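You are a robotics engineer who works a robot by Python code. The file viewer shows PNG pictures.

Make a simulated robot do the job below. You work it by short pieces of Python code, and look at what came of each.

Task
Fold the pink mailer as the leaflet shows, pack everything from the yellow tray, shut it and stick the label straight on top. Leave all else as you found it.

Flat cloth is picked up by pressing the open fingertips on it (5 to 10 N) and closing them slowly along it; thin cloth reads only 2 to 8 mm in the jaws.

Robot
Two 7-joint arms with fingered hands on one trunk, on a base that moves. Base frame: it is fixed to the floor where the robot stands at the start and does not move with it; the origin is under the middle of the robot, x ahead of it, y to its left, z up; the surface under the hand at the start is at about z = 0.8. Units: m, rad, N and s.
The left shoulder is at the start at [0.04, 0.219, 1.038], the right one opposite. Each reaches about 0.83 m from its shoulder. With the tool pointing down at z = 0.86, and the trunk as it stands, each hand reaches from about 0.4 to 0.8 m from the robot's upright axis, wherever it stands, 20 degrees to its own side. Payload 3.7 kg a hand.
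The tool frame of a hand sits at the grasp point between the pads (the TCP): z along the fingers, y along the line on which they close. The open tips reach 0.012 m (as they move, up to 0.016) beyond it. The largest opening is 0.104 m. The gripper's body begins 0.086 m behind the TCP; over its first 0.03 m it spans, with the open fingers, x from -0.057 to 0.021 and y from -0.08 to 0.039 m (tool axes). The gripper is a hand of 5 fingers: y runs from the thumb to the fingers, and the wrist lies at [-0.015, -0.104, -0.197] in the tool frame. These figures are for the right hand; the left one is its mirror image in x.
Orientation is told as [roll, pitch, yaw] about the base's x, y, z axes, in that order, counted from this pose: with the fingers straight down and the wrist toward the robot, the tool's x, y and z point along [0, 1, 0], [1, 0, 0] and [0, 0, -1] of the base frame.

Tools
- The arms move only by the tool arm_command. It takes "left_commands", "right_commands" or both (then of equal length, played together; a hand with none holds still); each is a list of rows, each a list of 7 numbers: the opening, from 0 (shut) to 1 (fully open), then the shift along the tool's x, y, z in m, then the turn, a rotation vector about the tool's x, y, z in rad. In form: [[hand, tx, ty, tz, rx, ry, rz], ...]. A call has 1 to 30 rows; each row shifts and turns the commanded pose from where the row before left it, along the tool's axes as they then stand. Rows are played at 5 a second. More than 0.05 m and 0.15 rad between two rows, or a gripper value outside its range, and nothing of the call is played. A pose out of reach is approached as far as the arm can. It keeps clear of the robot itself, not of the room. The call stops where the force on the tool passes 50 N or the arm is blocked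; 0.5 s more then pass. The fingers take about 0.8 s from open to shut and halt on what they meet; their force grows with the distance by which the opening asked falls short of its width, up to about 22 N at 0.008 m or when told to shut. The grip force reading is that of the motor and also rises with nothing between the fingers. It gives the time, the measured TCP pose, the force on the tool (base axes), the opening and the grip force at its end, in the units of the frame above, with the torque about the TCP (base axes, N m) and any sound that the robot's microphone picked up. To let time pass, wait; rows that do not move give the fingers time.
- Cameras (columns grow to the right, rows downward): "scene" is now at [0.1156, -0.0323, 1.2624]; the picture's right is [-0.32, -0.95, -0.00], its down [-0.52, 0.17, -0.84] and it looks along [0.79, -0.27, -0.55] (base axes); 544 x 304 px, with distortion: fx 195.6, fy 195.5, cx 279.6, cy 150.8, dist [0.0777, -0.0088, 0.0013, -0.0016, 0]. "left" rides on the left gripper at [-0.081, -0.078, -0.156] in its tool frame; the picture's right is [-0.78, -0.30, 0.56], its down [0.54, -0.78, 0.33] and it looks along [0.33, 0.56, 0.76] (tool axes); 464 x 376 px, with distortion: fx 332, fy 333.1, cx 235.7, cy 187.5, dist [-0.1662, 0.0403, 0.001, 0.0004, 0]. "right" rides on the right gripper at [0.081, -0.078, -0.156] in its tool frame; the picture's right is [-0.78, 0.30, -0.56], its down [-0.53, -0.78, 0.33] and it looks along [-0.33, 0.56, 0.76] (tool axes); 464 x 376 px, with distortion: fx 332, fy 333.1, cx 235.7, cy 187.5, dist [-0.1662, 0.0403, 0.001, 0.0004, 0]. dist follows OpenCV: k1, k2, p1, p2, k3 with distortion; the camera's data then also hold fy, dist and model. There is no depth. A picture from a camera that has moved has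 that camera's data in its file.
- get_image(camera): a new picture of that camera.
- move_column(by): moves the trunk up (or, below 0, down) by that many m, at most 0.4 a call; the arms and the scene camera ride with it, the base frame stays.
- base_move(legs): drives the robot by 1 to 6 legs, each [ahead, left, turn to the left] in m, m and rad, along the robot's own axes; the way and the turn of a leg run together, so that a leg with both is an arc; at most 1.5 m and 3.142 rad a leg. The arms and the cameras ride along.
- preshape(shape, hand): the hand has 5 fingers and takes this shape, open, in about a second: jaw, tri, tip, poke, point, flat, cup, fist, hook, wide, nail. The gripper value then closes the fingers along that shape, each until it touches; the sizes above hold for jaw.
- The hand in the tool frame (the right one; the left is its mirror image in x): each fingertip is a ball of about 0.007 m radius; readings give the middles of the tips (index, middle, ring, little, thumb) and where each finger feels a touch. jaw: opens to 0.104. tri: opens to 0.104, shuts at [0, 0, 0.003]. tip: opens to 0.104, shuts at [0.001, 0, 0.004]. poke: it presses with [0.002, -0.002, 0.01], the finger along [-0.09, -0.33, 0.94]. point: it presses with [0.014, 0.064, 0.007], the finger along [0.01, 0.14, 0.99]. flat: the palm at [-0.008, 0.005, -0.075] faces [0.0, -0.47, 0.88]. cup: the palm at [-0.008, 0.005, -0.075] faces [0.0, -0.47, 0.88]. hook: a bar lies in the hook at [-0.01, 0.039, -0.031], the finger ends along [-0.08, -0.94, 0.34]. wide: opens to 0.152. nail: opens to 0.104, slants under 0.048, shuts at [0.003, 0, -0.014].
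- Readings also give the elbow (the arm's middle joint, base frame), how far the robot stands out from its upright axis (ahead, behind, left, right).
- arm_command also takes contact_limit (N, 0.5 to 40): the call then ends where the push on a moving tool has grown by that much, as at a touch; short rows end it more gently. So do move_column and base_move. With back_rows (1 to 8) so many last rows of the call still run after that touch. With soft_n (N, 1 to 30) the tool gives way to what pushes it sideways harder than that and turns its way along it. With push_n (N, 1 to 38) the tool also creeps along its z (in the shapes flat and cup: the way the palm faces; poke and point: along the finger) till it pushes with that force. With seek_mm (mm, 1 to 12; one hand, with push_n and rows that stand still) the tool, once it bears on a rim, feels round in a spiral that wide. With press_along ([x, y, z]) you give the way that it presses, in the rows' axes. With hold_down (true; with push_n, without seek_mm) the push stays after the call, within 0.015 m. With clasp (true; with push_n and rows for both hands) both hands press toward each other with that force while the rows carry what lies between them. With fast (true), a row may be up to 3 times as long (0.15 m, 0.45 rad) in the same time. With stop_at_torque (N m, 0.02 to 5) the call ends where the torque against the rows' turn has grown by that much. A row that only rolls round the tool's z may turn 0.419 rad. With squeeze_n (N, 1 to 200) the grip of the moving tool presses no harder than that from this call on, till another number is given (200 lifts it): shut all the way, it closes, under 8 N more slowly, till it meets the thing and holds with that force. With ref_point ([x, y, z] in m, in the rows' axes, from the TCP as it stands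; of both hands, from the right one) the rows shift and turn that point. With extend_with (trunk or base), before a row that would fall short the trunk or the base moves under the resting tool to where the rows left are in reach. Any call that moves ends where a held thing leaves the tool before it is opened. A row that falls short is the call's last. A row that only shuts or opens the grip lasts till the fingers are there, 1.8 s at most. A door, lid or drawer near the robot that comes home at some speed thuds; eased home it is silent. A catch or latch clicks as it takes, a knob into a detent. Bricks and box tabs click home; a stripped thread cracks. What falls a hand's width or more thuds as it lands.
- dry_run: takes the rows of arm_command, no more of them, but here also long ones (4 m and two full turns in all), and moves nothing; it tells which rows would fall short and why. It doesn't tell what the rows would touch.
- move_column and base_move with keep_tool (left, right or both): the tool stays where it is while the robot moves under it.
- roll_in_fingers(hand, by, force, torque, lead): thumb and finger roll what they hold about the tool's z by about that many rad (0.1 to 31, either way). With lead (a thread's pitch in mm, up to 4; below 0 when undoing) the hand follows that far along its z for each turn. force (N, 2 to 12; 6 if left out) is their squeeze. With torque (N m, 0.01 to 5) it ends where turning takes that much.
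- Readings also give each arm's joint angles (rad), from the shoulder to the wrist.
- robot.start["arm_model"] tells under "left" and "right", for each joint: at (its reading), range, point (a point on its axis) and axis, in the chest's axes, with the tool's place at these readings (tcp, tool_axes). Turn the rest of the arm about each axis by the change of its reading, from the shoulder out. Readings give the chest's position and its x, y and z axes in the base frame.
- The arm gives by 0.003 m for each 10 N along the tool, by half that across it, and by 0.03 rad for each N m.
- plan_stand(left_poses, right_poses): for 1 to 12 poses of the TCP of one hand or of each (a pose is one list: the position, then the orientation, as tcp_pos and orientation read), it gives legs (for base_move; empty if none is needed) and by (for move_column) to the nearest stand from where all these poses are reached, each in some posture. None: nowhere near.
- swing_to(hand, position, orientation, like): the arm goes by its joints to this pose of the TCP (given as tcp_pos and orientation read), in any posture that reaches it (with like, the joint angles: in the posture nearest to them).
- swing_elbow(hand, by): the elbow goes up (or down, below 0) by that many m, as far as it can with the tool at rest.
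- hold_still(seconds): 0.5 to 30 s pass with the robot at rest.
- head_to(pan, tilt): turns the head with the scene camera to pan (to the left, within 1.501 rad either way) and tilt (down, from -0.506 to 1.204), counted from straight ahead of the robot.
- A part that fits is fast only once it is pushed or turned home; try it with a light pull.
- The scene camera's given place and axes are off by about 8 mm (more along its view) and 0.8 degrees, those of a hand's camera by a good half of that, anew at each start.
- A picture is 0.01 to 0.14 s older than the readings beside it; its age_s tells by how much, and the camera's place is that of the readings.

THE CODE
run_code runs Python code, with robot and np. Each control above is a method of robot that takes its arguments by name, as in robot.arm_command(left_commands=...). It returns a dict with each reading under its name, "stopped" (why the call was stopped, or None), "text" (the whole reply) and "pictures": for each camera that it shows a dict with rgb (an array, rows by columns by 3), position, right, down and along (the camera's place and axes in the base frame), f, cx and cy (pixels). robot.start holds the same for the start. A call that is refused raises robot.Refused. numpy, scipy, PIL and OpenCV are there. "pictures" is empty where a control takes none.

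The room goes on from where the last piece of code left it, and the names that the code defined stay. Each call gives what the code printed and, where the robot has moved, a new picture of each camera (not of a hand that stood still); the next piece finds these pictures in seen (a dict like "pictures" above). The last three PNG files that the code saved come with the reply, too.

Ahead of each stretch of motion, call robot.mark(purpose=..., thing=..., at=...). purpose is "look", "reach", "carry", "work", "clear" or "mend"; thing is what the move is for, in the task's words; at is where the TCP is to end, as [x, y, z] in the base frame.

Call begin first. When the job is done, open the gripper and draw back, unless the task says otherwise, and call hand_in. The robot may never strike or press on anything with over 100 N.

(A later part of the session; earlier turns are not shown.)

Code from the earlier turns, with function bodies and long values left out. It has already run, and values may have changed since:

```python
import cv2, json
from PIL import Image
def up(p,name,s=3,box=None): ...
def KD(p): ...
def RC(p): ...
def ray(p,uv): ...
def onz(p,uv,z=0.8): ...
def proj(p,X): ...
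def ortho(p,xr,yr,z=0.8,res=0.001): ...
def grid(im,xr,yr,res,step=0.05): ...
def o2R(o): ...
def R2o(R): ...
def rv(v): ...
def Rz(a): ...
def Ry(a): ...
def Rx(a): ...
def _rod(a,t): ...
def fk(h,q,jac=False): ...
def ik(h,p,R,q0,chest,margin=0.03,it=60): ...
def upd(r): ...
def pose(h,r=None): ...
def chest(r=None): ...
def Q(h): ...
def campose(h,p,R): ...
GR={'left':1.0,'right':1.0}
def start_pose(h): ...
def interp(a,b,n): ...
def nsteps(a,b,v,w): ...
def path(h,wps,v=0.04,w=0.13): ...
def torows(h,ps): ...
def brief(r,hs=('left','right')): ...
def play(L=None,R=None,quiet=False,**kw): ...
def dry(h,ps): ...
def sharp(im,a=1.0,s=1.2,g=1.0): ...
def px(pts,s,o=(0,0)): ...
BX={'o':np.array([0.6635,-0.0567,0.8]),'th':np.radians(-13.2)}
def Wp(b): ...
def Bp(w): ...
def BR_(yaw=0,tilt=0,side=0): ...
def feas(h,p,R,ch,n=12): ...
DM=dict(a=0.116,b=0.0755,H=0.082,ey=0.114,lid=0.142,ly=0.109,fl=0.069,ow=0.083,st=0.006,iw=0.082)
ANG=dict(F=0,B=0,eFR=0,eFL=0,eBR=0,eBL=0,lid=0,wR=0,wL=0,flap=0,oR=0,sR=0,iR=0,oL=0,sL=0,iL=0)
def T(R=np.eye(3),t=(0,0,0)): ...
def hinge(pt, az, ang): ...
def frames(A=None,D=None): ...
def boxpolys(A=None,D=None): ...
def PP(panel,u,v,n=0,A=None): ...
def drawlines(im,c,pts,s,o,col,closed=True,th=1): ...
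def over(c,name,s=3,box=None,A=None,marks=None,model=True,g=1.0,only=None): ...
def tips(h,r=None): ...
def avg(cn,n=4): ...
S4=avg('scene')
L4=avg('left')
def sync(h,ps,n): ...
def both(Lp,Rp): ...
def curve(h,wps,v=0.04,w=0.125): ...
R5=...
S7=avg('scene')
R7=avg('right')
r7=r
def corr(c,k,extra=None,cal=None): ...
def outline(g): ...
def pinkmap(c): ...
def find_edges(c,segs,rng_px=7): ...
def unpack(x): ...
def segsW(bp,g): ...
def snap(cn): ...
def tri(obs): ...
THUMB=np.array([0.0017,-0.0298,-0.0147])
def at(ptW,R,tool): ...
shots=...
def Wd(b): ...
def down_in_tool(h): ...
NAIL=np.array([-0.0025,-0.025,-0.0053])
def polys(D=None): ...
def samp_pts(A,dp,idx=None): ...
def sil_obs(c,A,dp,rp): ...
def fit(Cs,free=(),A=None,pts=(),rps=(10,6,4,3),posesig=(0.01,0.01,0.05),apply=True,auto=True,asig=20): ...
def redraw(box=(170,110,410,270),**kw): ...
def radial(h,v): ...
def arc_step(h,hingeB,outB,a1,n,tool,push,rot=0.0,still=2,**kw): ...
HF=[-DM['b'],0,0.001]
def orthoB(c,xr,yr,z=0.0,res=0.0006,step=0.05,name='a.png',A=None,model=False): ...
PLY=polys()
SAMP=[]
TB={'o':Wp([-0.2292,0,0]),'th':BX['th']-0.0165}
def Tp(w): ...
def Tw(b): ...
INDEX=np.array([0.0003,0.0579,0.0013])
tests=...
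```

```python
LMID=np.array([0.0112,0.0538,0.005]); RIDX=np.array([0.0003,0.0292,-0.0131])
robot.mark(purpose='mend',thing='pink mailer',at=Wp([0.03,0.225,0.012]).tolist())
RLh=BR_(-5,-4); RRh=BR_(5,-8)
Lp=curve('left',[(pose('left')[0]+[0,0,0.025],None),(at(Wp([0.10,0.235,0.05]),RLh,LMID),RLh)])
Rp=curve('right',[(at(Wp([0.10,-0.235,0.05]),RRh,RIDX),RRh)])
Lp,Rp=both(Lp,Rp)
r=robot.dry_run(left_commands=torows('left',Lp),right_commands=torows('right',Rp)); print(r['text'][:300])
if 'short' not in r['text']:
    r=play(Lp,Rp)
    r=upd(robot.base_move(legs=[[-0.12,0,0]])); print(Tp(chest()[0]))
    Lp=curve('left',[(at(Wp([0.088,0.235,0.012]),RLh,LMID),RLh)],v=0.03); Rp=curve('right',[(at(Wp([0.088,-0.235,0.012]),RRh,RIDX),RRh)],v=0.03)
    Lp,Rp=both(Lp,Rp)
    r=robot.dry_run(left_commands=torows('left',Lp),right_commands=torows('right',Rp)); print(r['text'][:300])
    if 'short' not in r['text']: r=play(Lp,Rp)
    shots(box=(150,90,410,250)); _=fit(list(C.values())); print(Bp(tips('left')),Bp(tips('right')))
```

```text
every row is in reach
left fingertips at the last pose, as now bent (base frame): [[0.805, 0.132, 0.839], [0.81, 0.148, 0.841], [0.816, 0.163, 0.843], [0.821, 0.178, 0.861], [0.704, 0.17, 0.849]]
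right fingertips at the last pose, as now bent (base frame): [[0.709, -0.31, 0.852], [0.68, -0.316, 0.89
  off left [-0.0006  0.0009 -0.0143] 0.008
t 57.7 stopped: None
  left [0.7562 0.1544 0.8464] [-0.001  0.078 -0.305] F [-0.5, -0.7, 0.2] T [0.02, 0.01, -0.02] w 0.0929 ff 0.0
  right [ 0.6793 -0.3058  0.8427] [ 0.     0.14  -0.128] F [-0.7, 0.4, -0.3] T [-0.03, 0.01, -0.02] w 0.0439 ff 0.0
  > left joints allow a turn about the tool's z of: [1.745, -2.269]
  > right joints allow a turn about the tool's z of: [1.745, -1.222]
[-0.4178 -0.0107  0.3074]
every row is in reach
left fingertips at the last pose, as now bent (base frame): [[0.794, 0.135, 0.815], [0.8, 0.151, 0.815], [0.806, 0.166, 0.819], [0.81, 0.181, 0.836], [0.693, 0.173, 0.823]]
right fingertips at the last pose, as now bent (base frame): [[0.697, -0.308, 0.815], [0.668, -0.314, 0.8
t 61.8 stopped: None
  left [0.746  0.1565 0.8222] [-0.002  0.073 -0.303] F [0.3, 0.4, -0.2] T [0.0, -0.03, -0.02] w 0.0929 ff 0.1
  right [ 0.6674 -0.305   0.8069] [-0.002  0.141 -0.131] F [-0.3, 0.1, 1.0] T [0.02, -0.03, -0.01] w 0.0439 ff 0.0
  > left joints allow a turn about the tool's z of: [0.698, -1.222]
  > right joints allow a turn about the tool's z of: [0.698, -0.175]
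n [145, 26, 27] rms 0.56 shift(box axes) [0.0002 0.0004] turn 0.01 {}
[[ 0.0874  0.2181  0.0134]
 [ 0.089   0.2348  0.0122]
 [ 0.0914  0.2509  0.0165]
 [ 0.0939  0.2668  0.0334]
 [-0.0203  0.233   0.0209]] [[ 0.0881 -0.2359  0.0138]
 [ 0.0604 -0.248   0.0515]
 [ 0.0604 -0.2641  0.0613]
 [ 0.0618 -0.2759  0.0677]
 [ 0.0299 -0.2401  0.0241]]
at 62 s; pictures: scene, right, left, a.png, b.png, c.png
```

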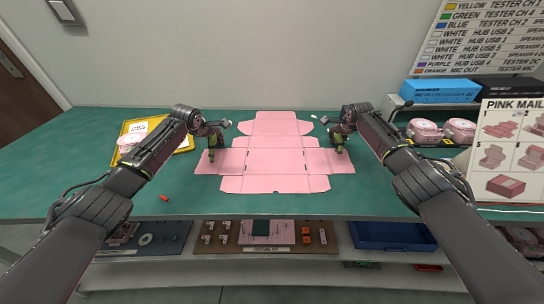

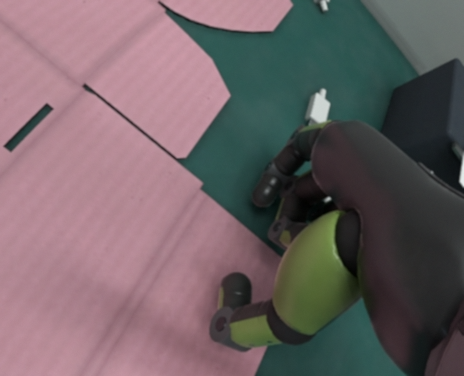

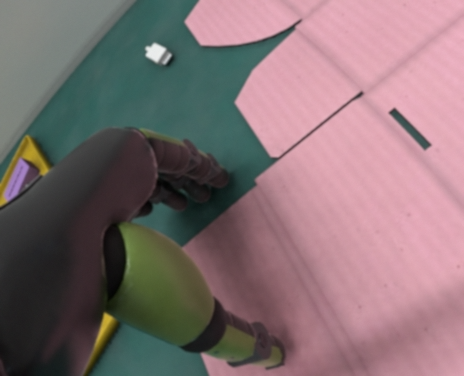

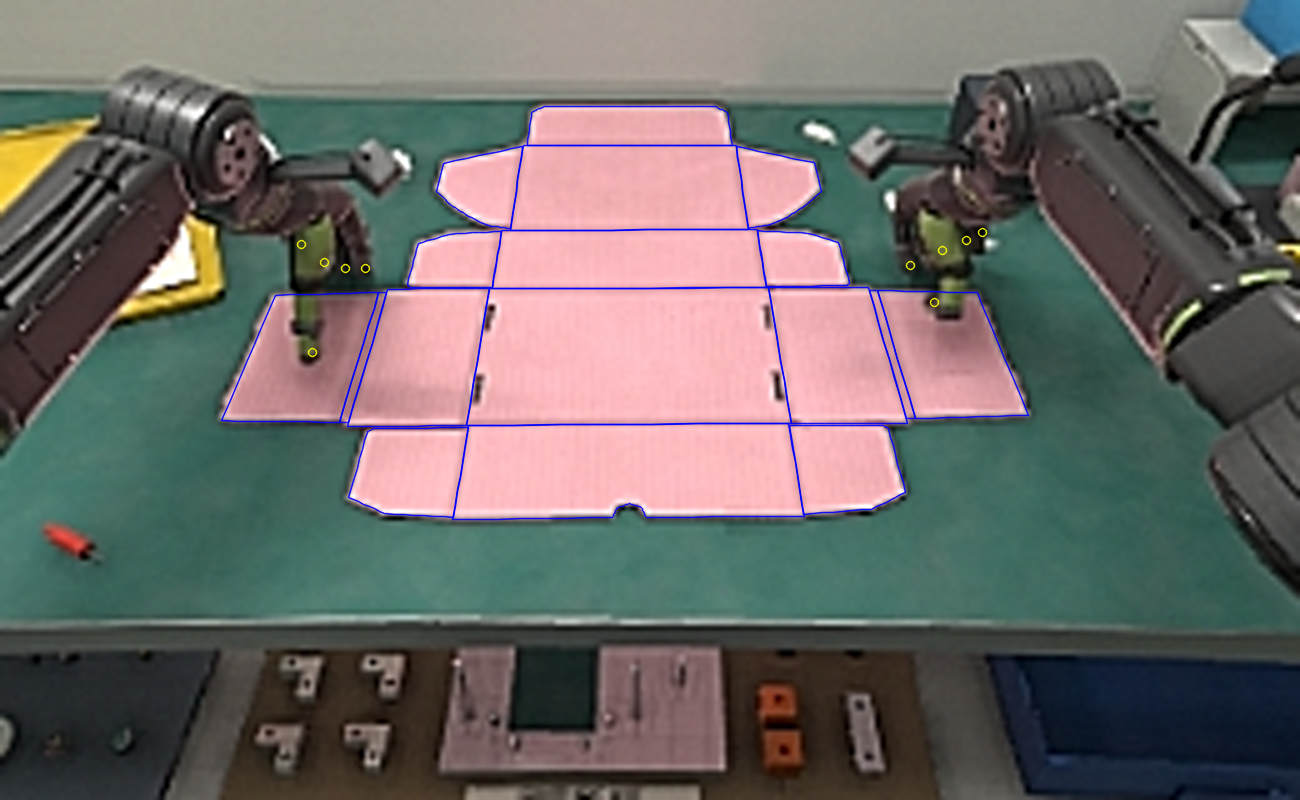

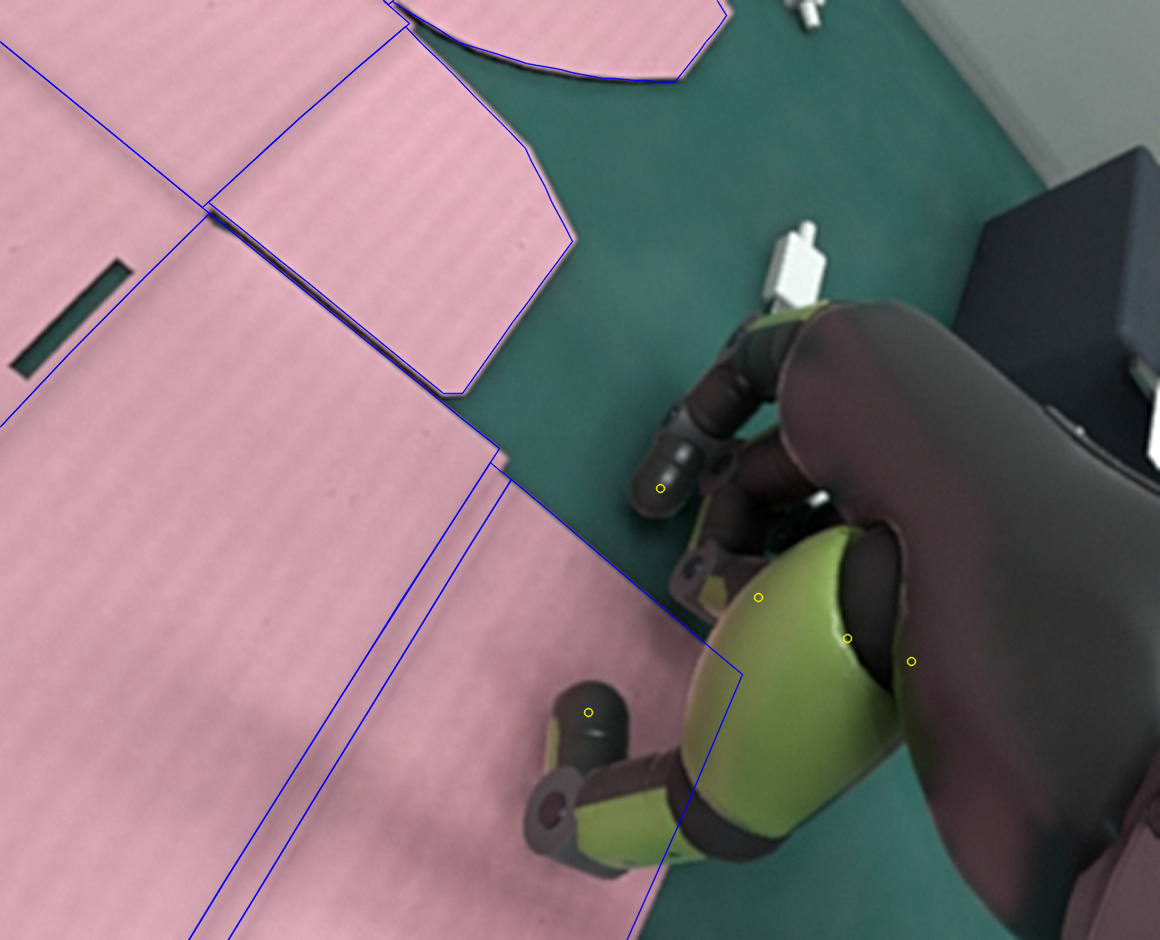

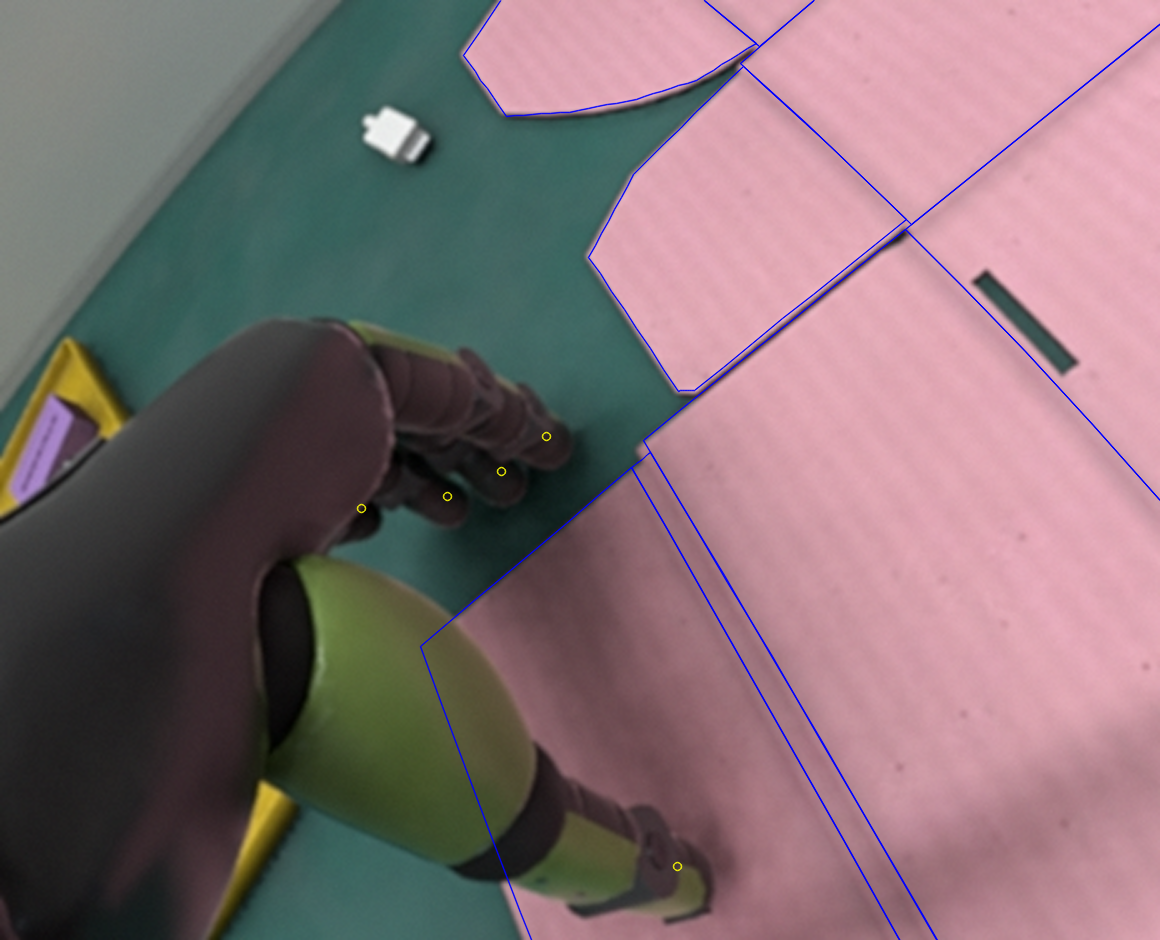

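```python
pl,Rl=pose('left'); pr,Rr=pose('right')
tl=Tp(tips('left')[1]); tr=Tp(tips('right')[0]); print(tl,tr)
dl=Rz(TB['th'])@np.array([0.122-tl[0],-0.008,0]); dr=Rz(TB['th'])@np.array([0.122-tr[0],-0.008,0])
zs=np.r_[-0.002,-0.004,[-0.0045]*30]; f=np.r_[0,0,0,0,0,0.02,0.05,0.09,0.14,np.linspace(0.2,0.92,13),0.96,0.99,1,1]
Lp=[(pl+dl*t+[0,0,z],Rl,GR['left']) for t,z in zip(f,zs)]; Rp=[(pr+dr*t+[0,0,z],Rr,GR['right']) for t,z in zip(f,zs)]
robot.mark(purpose='work',thing='pink mailer',at=Rp[-1][0].tolist())
r=play(Lp,Rp,push_n=2.5)
BXprev=dict(BX); BX['o']=Tw([0.047,Tp(BX['o'])[1]-0.004,0]); BX['th']=TB['th']
shots(box=(130,100,430,300)); _=fit(list(C.values()),rps=(14,10,6,4,3)); redraw(box=(130,100,430,300)); print(Tp(BX['o']),np.degrees(BX['th']-TB['th']))
```

```text
[0.3144 0.2404 0.0122] [ 0.3213 -0.2303  0.0138]
  off right [-0.0024  0.0009 -0.005 ] 0.005
t 67.5 stopped: None
  left [0.5563 0.1936 0.8167] [ 0.     0.062 -0.303] F [2.0, -0.6, 2.3] T [-0.05, -0.19, -0.02] w 0.0937 ff 0.0
  right [ 0.4693 -0.2656  0.7974] [-0.001  0.14  -0.126] F [0.5, -0.4, 1.8] T [0.0, -0.05, -0.02] w 0.0451 ff 0.1
  > left_touch: [-, [0.0089, 0.0561, 0.0115], -, -, -]
  > right_touch: [[0.0025, 0.0253, -0.0089], -, -, -, -]
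  > left joints allow a turn about the tool's z of: [3.491, -2.269]
  > right joints allow a turn about the tool's z of: [2.793, -2.443]
n [98, 17, 23] rms 0.67 shift(box axes) [ 0.0028 -0.0004] turn -0.85 {}
[ 0.0498 -0.0003  0.    ] -0.8487343114215468
at 67 s; pictures: scene, right, left, a.png, b.png, c.png
```

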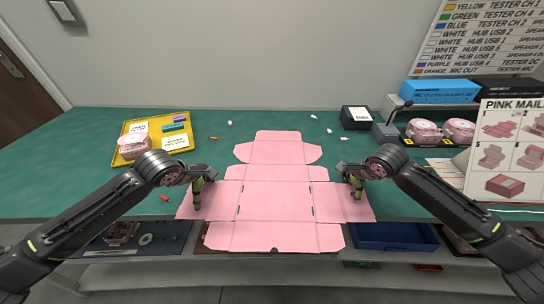

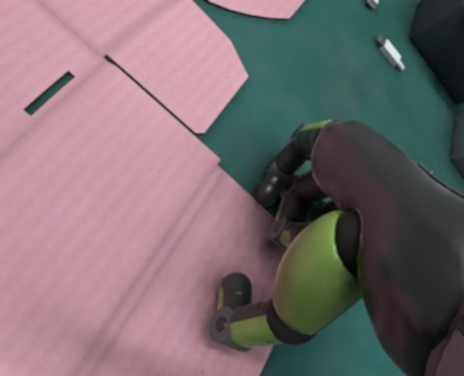

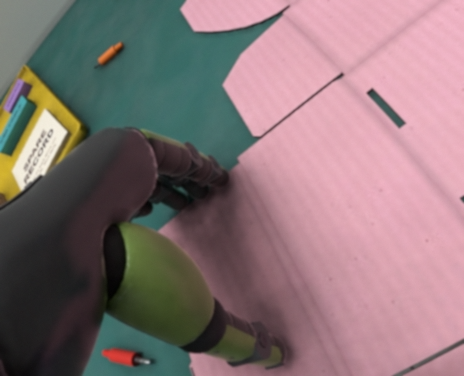

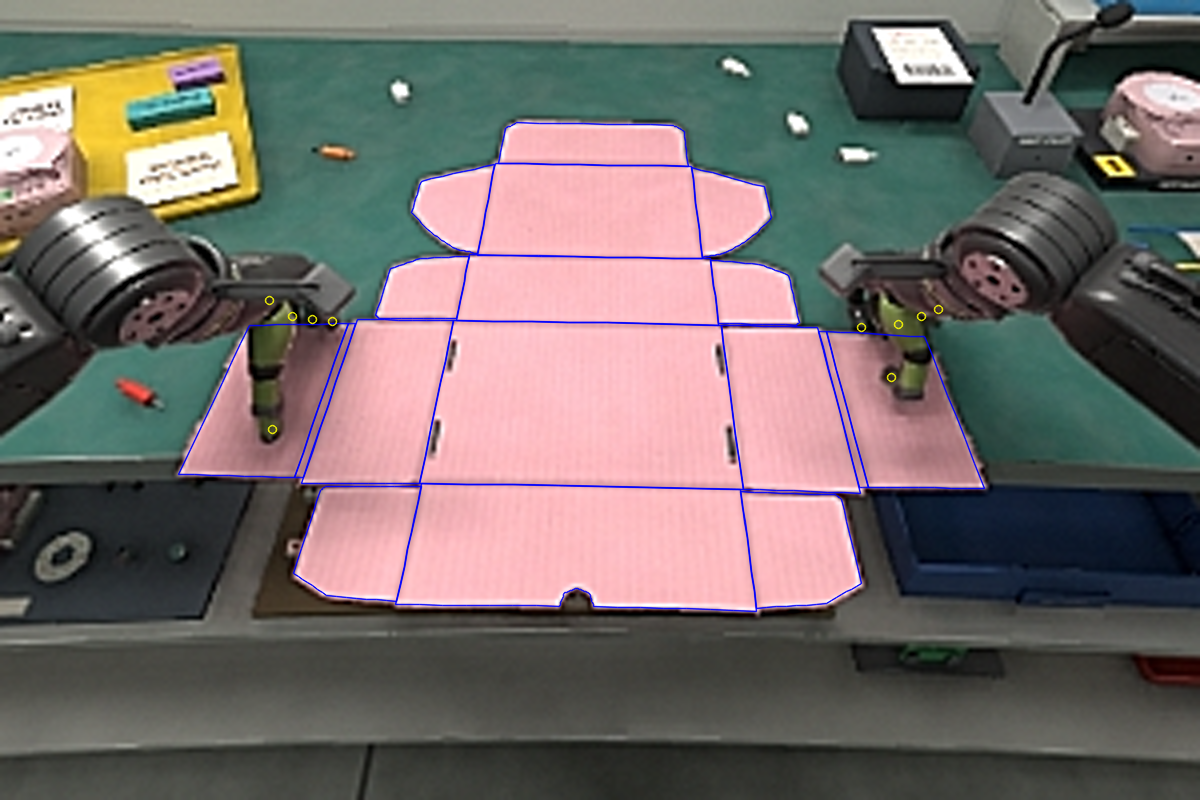

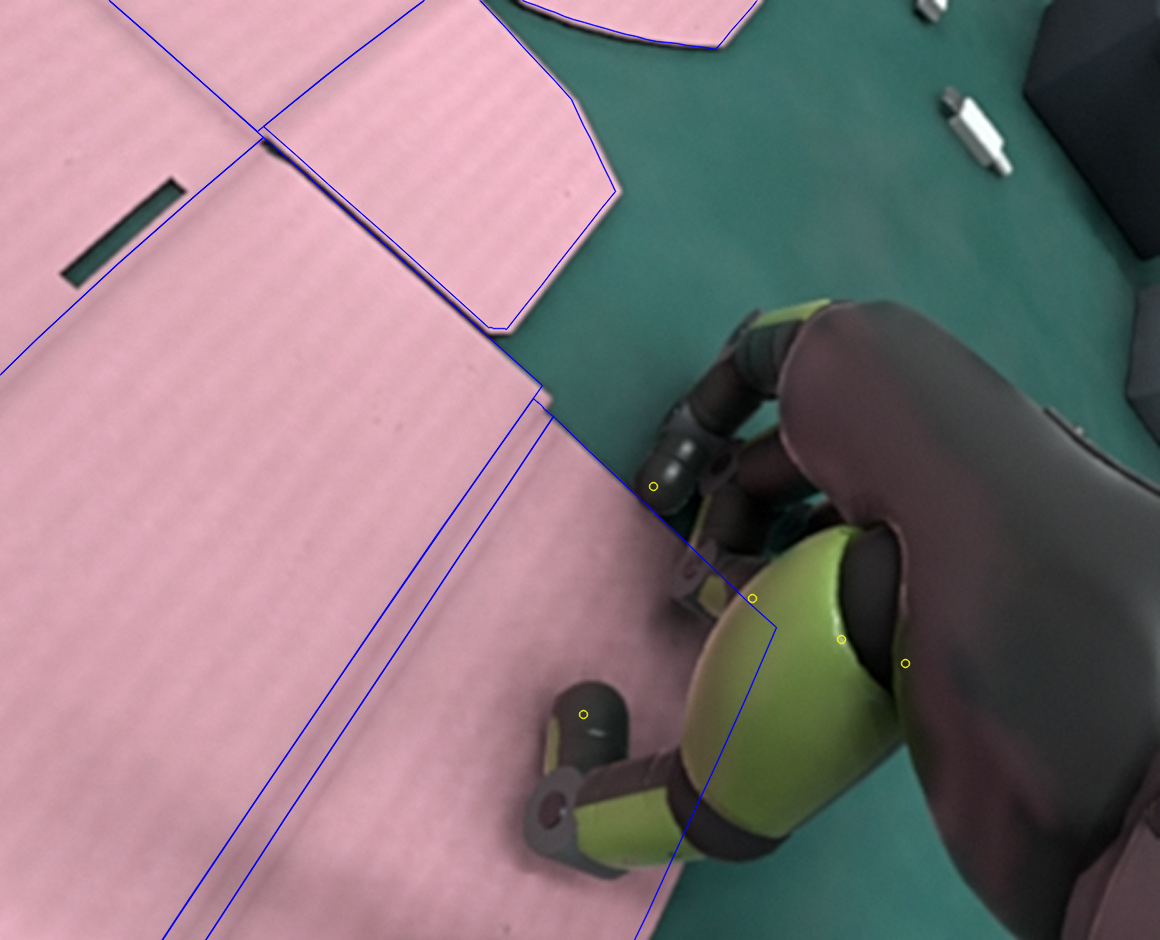

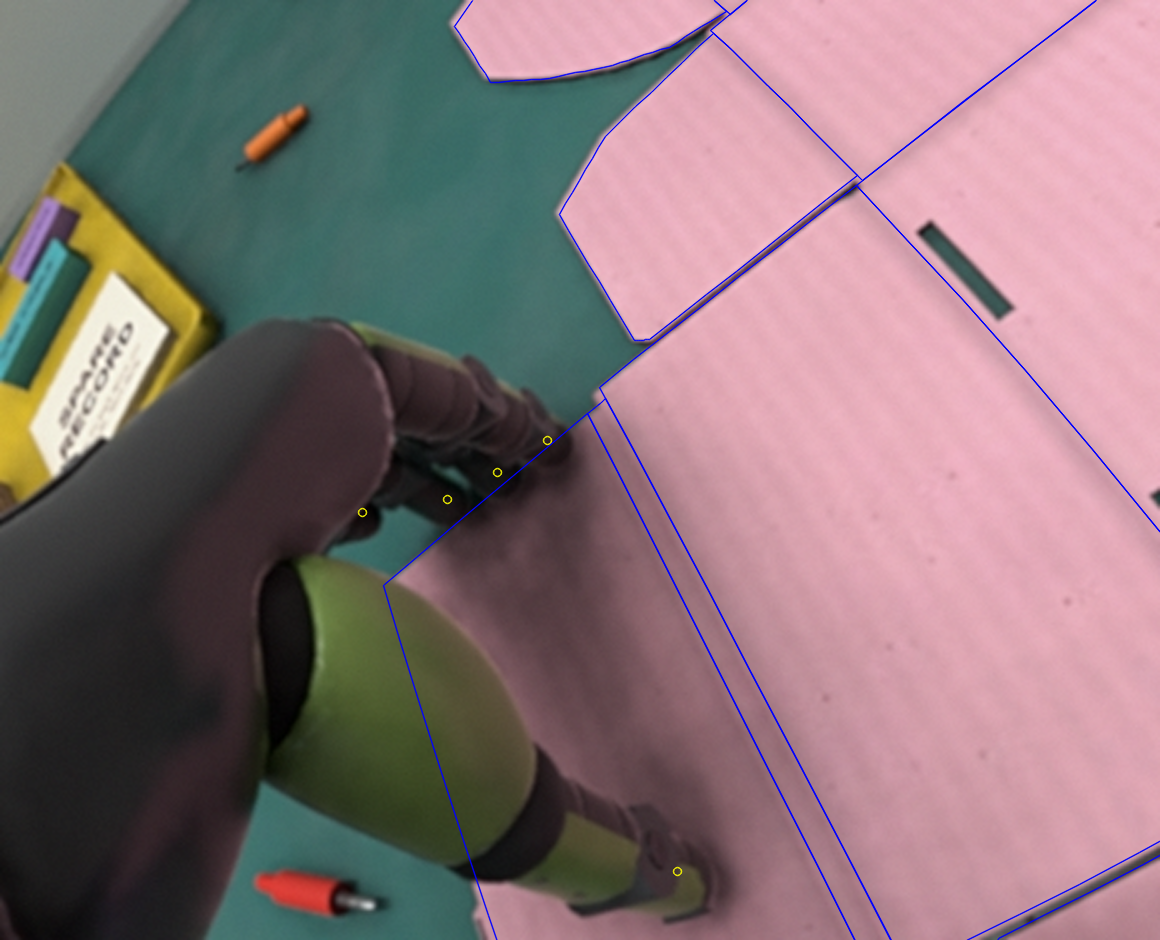

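```python
p,R=pose('left',r7)
for nm,a,b in(('tb',(715,125),(648,518)),('tm',(610,205),(625,572)),('ti',(548,268),(617,605)),('tt',(520,312),(615,635)),('iM',(808,322),(768,518)),('iP',(755,437),(797,577)),('iD',(725,490),(803,600)),('it',(703,525),(808,620))):
    X,e=tri([(corr(R7,'right'),px([a],3)),(corr(S7,'scene'),px([b],6,(150,80)))]); print(nm,R.T@(X-p),e)
# side views of the left hand (jaw), laid on its own y-z plane
def planeview(c,p,R,x0,name,res=0.0003):
    ys=np.arange(-0.2,0.1,res); zs=np.arange(-0.28,0.03,res); Y,Z=np.meshgrid(ys,zs)
    uv=proj(c,p+np.c_[np.full(Y.size,x0),Y.ravel(),Z.ravel()]@R.T).reshape(Y.shape+(2,)).astype(np.float32)
    im=cv2.remap(np.ascontiguousarray(sharp(c['rgb'],0.7,1.1,1.3)),uv[...,0],uv[...,1],cv2.INTER_CUBIC)
    for y in np.arange(-0.2,0.1,0.02):
        cv2.putText(im,'%d'%round(y*1000),(int((y+0.2)/res)-8,12),0,0.4,(255,255,0),1)
        for z in np.arange(-0.28,0.03,0.02): cv2.circle(im,(int((y+0.2)/res),int((z+0.28)/res)),1,(0,0,255),-1); cv2.putText(im,'%d'%round(z*1000),(0,int((z+0.28)/res)+4),0,0.4,(255,255,0),1)
    Image.fromarray(im).save(name)
planeview(corr(R7,'right'),p,R,-0.005,'a.png'); planeview(corr(S7,'scene'),p,R,-0.005,'b.png')
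p,R=pose('right'); planeview(C['right'],p,R,0.003,'c.png')
```

```text
tb [-0.0204 -0.0272 -0.1014] [0.1, 0.0]
tm [-0.0116 -0.0421 -0.0549] [0.1, 0.0]
ti [-0.0018 -0.0498 -0.0174] [0.9, 0.3]
tt [-0.0007 -0.0515  0.0062] [1.4, 0.5]
iM [-0.0071  0.0338 -0.0754] [0.9, 0.3]
iP [-0.0177  0.048  -0.0387] [0.0, 0.0]
iD [-0.014   0.0525 -0.0149] [0.4, 0.1]
it [-0.0161  0.0554 -0.    ] [0.9, 0.3]
at 67 s; pictures: a.png, b.png, c.png
```

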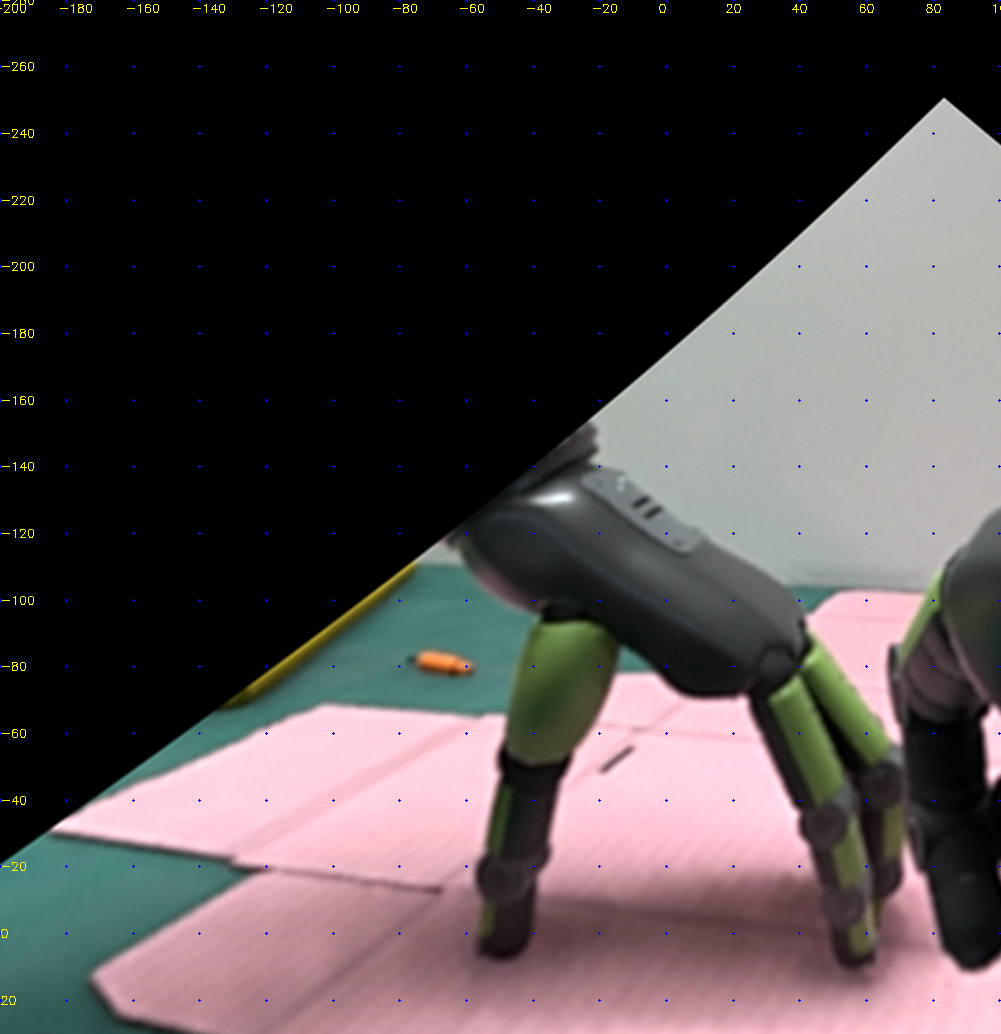

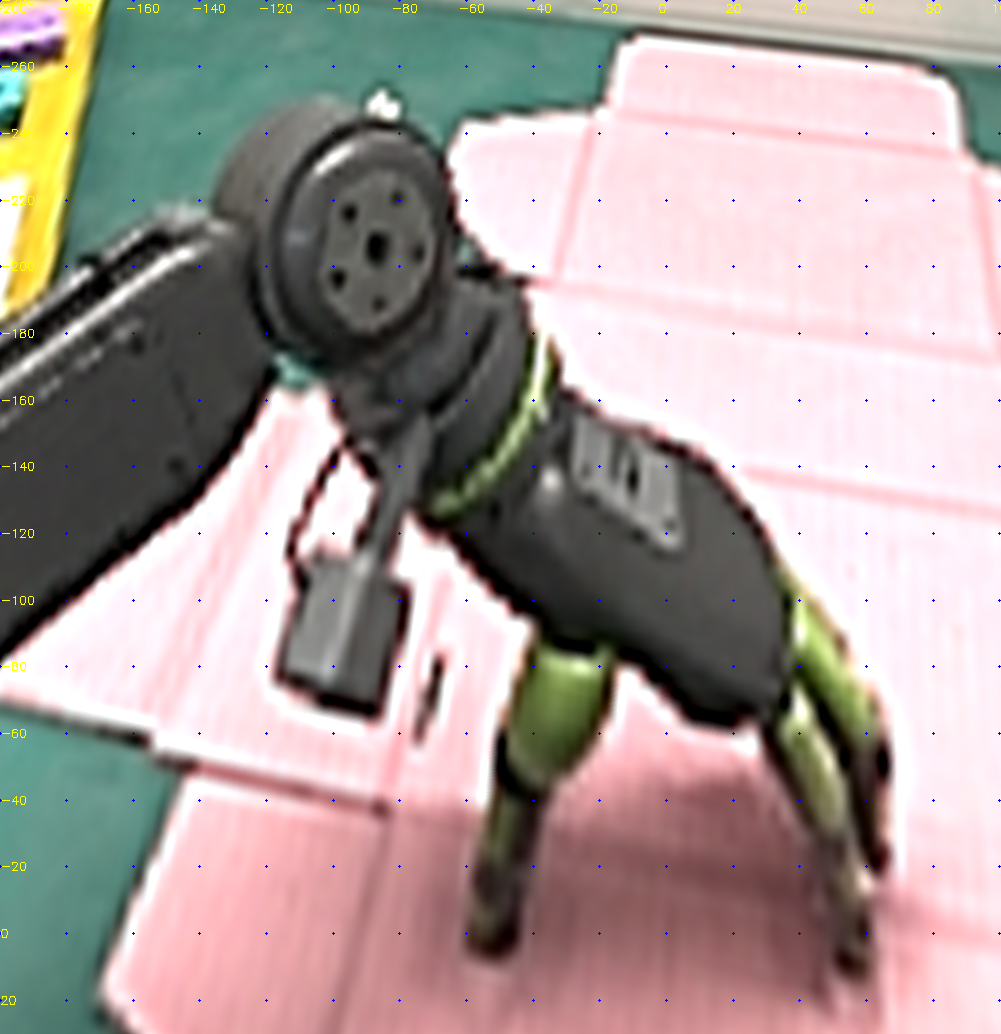

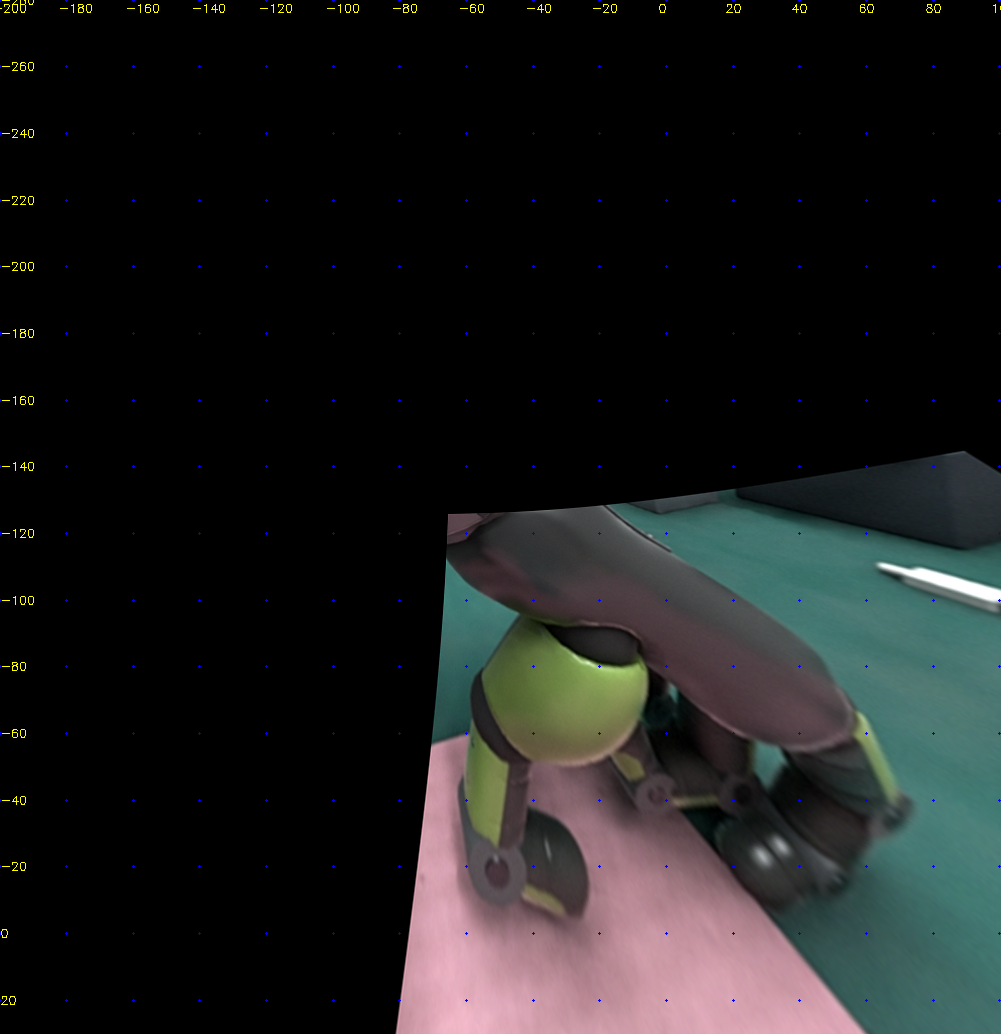

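```python
def two_link(a,b,l1,l2,bulge):
    d=b-a; L=np.linalg.norm(d); u=d/L
    if L>=l1+l2: return a+u*l1
    x=(l1*l1-l2*l2+L*L)/(2*L); n=np.array(bulge,float); n=n-(n@u)*u; n/=np.linalg.norm(n)
    return a+u*x+n*np.sqrt(max(l1*l1-x*x,0))
CURL=[[-0.0094,-0.0044,-0.0463],[-0.0252,-0.0069,-0.0551],[-0.0374,-0.0077,-0.0622]]
def tipsfor(shape,g):
    w=0.104*g
    if shape=='jaw':
        y=0.007+0.052*g; return np.array([[0.006,y,0.0035],[-0.011,y,0.0045],[-0.0275,y+0.001,0],[-0.0425,y+0.002,-0.012-0.007*g],[0,-y-0.001,0.0025]])
    if shape=='wide':
        y=0.007+0.076*g; z=0.003-0.016*g*g; return np.array([[0.006,y,z],[-0.011,y,z],[-0.0275,y,z-0.004],[-0.0425,y-0.003,z-0.02],[0,-y,z]])
    y=0.007+0.051*g; z=0.002 if shape=='tip' else np.interp(g,[0.46,0.75],[-0.014,0.002])
    return np.array([[0.0003,y,z]]+CURL+[[0.001,-y,z]])
def hand_spheres(h,shape,g,tp=None):
    t=tipsfor(shape,g) if tp is None else np.array(tp)*([-1,1,1] if h=='left' else 1); caps=[]
    M=np.array([[0.011,0.028,-0.08],[-0.008,0.03,-0.081],[-0.027,0.028,-0.082],[-0.045,0.02,-0.085]])
    for i,nm in enumerate(('index','middle','ring','little')):
        l1,l2=((0.047,0.041),(0.048,0.042),(0.046,0.041),(0.04,0.036))[i]
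        if t[i][2]<-0.035:
            pip=M[i]+[0,-0.006,l1]; dip=t[i]+[0,0.007,0.015]
        else:
            if shape=='nail' and g<0.6: l2=0.038
            pip=two_link(M[i],t[i],l1,l2,[0,1,0]); dip=two_link(pip,t[i],0.024,0.0175,[0,1,0.3])
        caps+=[(nm+'1',M[i],pip,0.009),(nm+'2',pip,dip,0.008),(nm+'3',dip,t[i],0.007)]
    tb=np.array([0.012,-0.028,-0.095]); dd=np.array([0,0.82,0.57])*0.026 if (shape=='nail' and g<0.6) else np.array([0,0.15*(1-g)*2-0.1,1.0])*0.021
    ip=t[4]-dd; mc=two_link(tb,ip,0.043,0.038,[0,-1,0])
    caps+=[('thumb1',tb,tb+(mc-tb)*0.75,0.015),('thumb2',mc,ip,0.009),('thumb3',ip,t[4],0.0075)]
    for x in(0.007,-0.017,-0.041): caps.append(('palm',np.array([x,-0.04,-0.118]),np.array([x,0.022,-0.085]),0.017))
    caps+=[('wrist',np.array([-0.015,-0.055,-0.133]),np.array([-0.015,-0.104,-0.197]),0.034),('motor',np.array([-0.015,-0.104,-0.197]),np.array([-0.015,-0.104,-0.198]),0.054),('cam',np.array([0.086,-0.085,-0.166]),np.array([0.088,-0.088,-0.17]),0.025),('cam',np.array([0.02,-0.08,-0.165]),np.array([0.08,-0.085,-0.168]),0.011)]
    P_,r_,n_=[],[],[]
    for nm,a,b,r in caps:
        for s in np.linspace(0,1,max(2,int(np.linalg.norm(b-a)/(0.6*r))+1)): P_.append(a+(b-a)*s); r_.append(r); n_.append(nm)
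    P_=np.array(P_)
    if h=='left': P_[:,0]*=-1
    return P_,np.array(r_),np.array(n_)
def poly_dist(X,M,v):
    L=(X-M[:3,3])@M[:3,:3]; q=L[:,:2]; a=v; b=np.roll(v,-1,0); ab=b-a
    t=np.clip(((q[:,None]-a)*ab).sum(2)/(ab*ab).sum(1),0,1); d2=np.linalg.norm(q[:,None]-(a+ab*t[...,None]),axis=2).min(1)
    cr=((a[:,1]>q[:,1:2])!=(b[:,1]>q[:,1:2]))&(q[:,0:1]<ab[:,0]*(q[:,1:2]-a[:,1])/(ab[:,1]+1e-12)+a[:,0])
    d2[cr.sum(1)%2==1]=0
    return np.hypot(d2,L[:,2]),L[:,2]
def clear(h,p,R,shape,g,A=None,other=None,lim=0.008,pre=None,ret=False):
    S,rr,nm=hand_spheres(h,shape,g); X=p+S@R.T; XB=Bp(X); out={}
    F=frames(A)
    for k,v in PLY.items():
        M=F[k] if pre is None else pre@F[k]
        d,sd=poly_dist(XB,M,v); d=d-rr-0.0008
        for i in np.where(d<lim)[0]:
            key=(nm[i],k+('+' if sd[i]>0 else '-')); out[key]=min(out.get(key,1),d[i])
    XT=Tp(X); dx=np.maximum(-XT[:,0],0); dz=np.maximum(np.maximum(XT[:,2],-0.035-XT[:,2]),0); d=np.hypot(dx,dz)-rr
    d=np.where((dx==0)&(XT[:,2]<0),XT[:,2]-rr,d)
    for i in np.where(d<lim)[0]: out[(nm[i],'table')]=min(out.get((nm[i],'table'),1),d[i])
    if other is not None:
        S2,r2,n2=hand_spheres('left' if h=='right' else 'right',other[2],other[3]); X2=other[0]+S2@other[1].T
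        D=np.linalg.norm(X[:,None]-X2[None],axis=2)-rr[:,None]-r2[None]; i,j=np.unravel_index(D.argmin(),D.shape)
        if D.min()<0.025: out[(nm[i],'other '+n2[j])]=D.min()
    if ret: return out
    return ', '.join('%s/%s %.0f'%(a,b,d*1000) for (a,b),d in sorted(out.items(),key=lambda t:t[1]))
def seesaw(deg):
    xe=-Tp(BX['o'])[0]; return T(t=(xe,0,0))@T(Ry(-np.radians(deg)))@T(t=(-xe,0,0))
def margin(h,p,R):
    f=feas(h,p,R,chest(),5); return '--' if f is None else '%.2f'%f[0]
TOPEN=np.array([0.0006,-0.0587,0.0018])
print('start options')
for nm,tool,b,a in(('idx',INDEX,[0.235,-0.16,0.012],(10,-15,45)),('idx',INDEX,[0.235,-0.16,0.012],(0,0,45)),('idx',INDEX,[0.235,-0.16,0.02],(0,-20,50)),('thb',TOPEN,[0.24,-0.155,0.012],(-25,15,45)),('thb',TOPEN,[0.24,-0.155,0.012],(-10,25,50))):
    R=BR_(*a); p=at(Wp(b),R,tool)
    print(nm,a,margin('right',p,R),'| tipped:',clear('right',p,R,'nail',1,pre=seesaw(12)),'| B=12:',clear('right',p,R,'nail',1,A=dict(B=12)))
RLhold=BR_(-80,1)
for x,a in((0.0,(-80,1,0)),(0.0,(-80,1,20)),(0.0,(-60,1,20)),(0.01,(-90,1,30))):
    R=BR_(*a); p=Wp([x,0.038,0.013]); print(x,a,margin('left',p,R),clear('left',p,R,'jaw',0.9,A=dict(B=112,lid=8),lim=0.01), Bp(p+R@[0.015,-0.104,-0.197]))
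```

```text
start options
idx (10, -15, 45) 0.66 | tipped: thumb3/eBR+ -4, index1/wR- 2, index3/table 4, index1/wR+ 7, thumb2/eBR+ 8, index2/wR- 8 | B=12: index2/wR+ -7, index2/wR- -7, index1/wR+ 0, index3/wR- 2, index3/table 4, middle1/wR+ 6, middle2/wR+ 7
idx (0, 0, 45) 1.04 | tipped: thumb2/eBR+ -9, thumb2/eBR- -7, index1/wR- 1, thumb3/eBR- 2, little1/table 4, thumb3/table 5, index3/table 5, little2/table 5, index1/wR+ 6, index2/wR- 7 | B=12: index2/wR- -8, thumb3/eBR+ -7, index2/wR+ -6, index1/wR+ 0, index3/wR- 1, little1/table 4, thumb3/table 5, index3/table 5, little2/table 5, middle1/wR+ 5, thumb2/eBR+ 6, middle2/wR+ 6
idx (0, -20, 50) 0.86 | tipped: index1/wR- 0, index2/wR- 2, middle1/wR- 5, middle2/wR- 6, index1/wR+ 7 | B=12: index2/wR+ -8, index2/wR- -6, index3/wR- -5, index1/wR+ 7
thb (-25, 15, 45) 0.88 | tipped: thumb2/wR- -2, thumb1/wR+ 1, thumb3/table 5 | B=12: thumb2/wR+ -8, thumb2/wR- -7, thumb3/wR- -1, thumb3/table 5
thb (-10, 25, 50) 0.62 | tipped: thumb2/wR- 3, thumb1/wR+ 4, thumb3/table 5 | B=12: thumb2/wR- -10, thumb2/wR+ -6, thumb3/wR- 1, thumb3/table 5
0.0 (-80, 1, 0) 0.82 wrist/lid+ -34, motor/wL- -28, wrist/wL- -28, wrist/lid- -25, wrist/wL+ -25, palm/lid+ -14, little1/B- -10, motor/lid- -9, little2/B- -9, little2/B+ -8, palm/lid- -8, ring1/lid+ -7, motor/flap- -6, little1/lid- -5, little3/B+ -5, thumb3/base+ 0, middle3/base+ 1, index3/base+ 2, thumb3/table 2, little1/lid+ 2, middle3/table 2, ring1/B+ 3, index3/table 3, little2/lid+ 3, wrist/flap- 4, palm/B- 4, ring3/base+ 5, ring3/table 7, cam/wL+ 7, palm/wL+ 7, palm/wL- 8, cam/lid+ 9, ring2/B+ 9, middle1/lid+ 9 [-0.0039  0.1464  0.2082]
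0.0 (-80, 1, 20) 0.60 motor/flap+ -5, palm/lid+ -5, motor/wL+ -3, motor/lid+ -2, little1/lid+ -1, index3/base+ -0, thumb3/base+ 0, index3/table 2, thumb3/table 2, little2/B+ 3, little2/lid+ 4, little3/B+ 4, middle3/base+ 5, little1/B+ 5, wrist/wL+ 6, wrist/lid+ 6, middle3/table 6, wrist/flap+ 8, little3/lid+ 8 [-0.0711  0.1344  0.2014]
0.0 (-60, 1, 20) 0.51 palm/lid+ -10, little2/B+ -9, little3/B+ -8, little2/B- -8, little3/B- -7, little1/lid+ -6, little2/lid+ -6, little1/B+ -5, index3/base+ -0, thumb3/base+ 0, index3/table 2, thumb3/table 2, middle3/base+ 5, ring2/B+ 6, middle3/table 6, ring1/B+ 7, ring3/B+ 7, little2/lid- 8, ring1/lid+ 8, motor/flap+ 8, little3/lid- 9 [-0.0998  0.1043  0.2014]
0.01 (-90, 1, 30) 0.59 index3/base+ -1, thumb3/base+ 1, index3/table 1, thumb3/table 2, motor/wL+ 3, palm/lid+ 3, middle3/base+ 7, little1/lid+ 7, middle3/table 9, motor/lid+ 9, little3/B+ 9, motor/flap+ 9, little2/B+ 9, little2/lid+ 9 [-0.0755  0.1451  0.1893]
at 67 s; pictures: none, as the robot has not moved
```

```python
robot.mark(purpose='work',thing='pink mailer',at=(pose('left')[0]+Wd([-0.008,0,0])).tolist())
p,R=pose('left'); r=play(L=[(p+Wd([t,0,0]),R,GR['left']) for t in(-0.003,-0.006,-0.008,-0.008)],quiet=True)
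BX['o']=BX['o']+Wd([-0.004,0,0]); BX['th']+=0.016
RLs=BR_(-90,0,30); RRw=BR_(0,-18,48)
Lp=curve('left',[(pose('left')[0]+[0,0,0.03],None),(Wp([-0.095,0.035,0.04]),RLs),(Wp([-0.095,0.035,0.018]),RLs)])
Rp=curve('right',[(pose('right')[0]+[0,0,0.03],None),(at(Wp([0.24,-0.215,0.035]),RRw,INDEX),RRw,1.0)])
Lp,Rp=both(Lp,Rp)
for k in range(0,len(Lp),2): print(k,clear('left',Lp[k][0],Lp[k][1],'jaw',0.9),'|',clear('right',Rp[k][0],Rp[k][1],'nail',Rp[k][2]))
r=robot.dry_run(left_commands=torows('left',Lp),right_commands=torows('right',Rp)); print(r['text'][:300])
if 'short' not in r['text']:
    robot.mark(purpose='reach',thing='back wall and lid of the pink mailer',at=Rp[-1][0].tolist())
    r=play(Lp,Rp)
    shots(box=(130,100,430,300)); _=fit(list(C.values())); redraw(box=(130,100,430,300)); print(Tp(BX['o']),np.degrees(BX['th']-TB['th']));print(Bp(tips('left')),Bp(tips('right')))
```

```text
0  | 
2  | 
4  | 
6  | 
8  | 
10  | 
12  | 
14 index3/F+ 3, thumb3/F+ 7 | 
every row is in reach
left fingertips at the last pose, as now bent (base frame): [[0.384, -0.016, 0.813], [0.398, -0.02, 0.822], [0.409, -0.024, 0.833], [0.415, -0.024, 0.856], [0.413, 0.089, 0.817]]
right fingertips at the last pose, as now bent (base frame): [[0.643, -0.291, 0.854], [0.61, -0.315
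  off right [ 0.0035 -0.0013 -0.0032] 0.007
t 72.6 stopped: None
  left [0.3981 0.0352 0.8199] [ 0.519 -0.002 -1.802] F [0.7, 0.8, -0.1] T [-0.01, -0.02, 0.0] w 0.0926 ff 0.1
  right [ 0.617  -0.2754  0.8522] [ 0.839  0.319 -0.228] F [-0.1, -0.1, 0.5] T [0.04, -0.05, -0.02] w 0.1001 ff 0.0
  > left joints allow a turn about the tool's z of: [4.189, -2.269]
  > right joints allow a turn about the tool's z of: [0.873, -0.524]
n [108, 55, 24] rms 0.91 shift(box axes) [-0.0016 -0.0025] turn 0.60 {}
[ 0.0442 -0.0028  0.    ] 0.6694296369500192
[[-0.0982 -0.0154  0.0125]
 [-0.0832 -0.0147  0.0206]
 [-0.0711 -0.0166  0.0317]
 [-0.0657 -0.0165  0.0544]
 [-0.0921  0.0934  0.0147]] [[ 0.2384 -0.2126  0.0318]
 [ 0.1912 -0.2569  0.0744]
 [ 0.1867 -0.2747  0.0699]
 [ 0.1847 -0.2874  0.0657]
 [ 0.1306 -0.2138  0.068 ]]
at 73 s; pictures: scene, right, left, a.png, b.png, c.png
```

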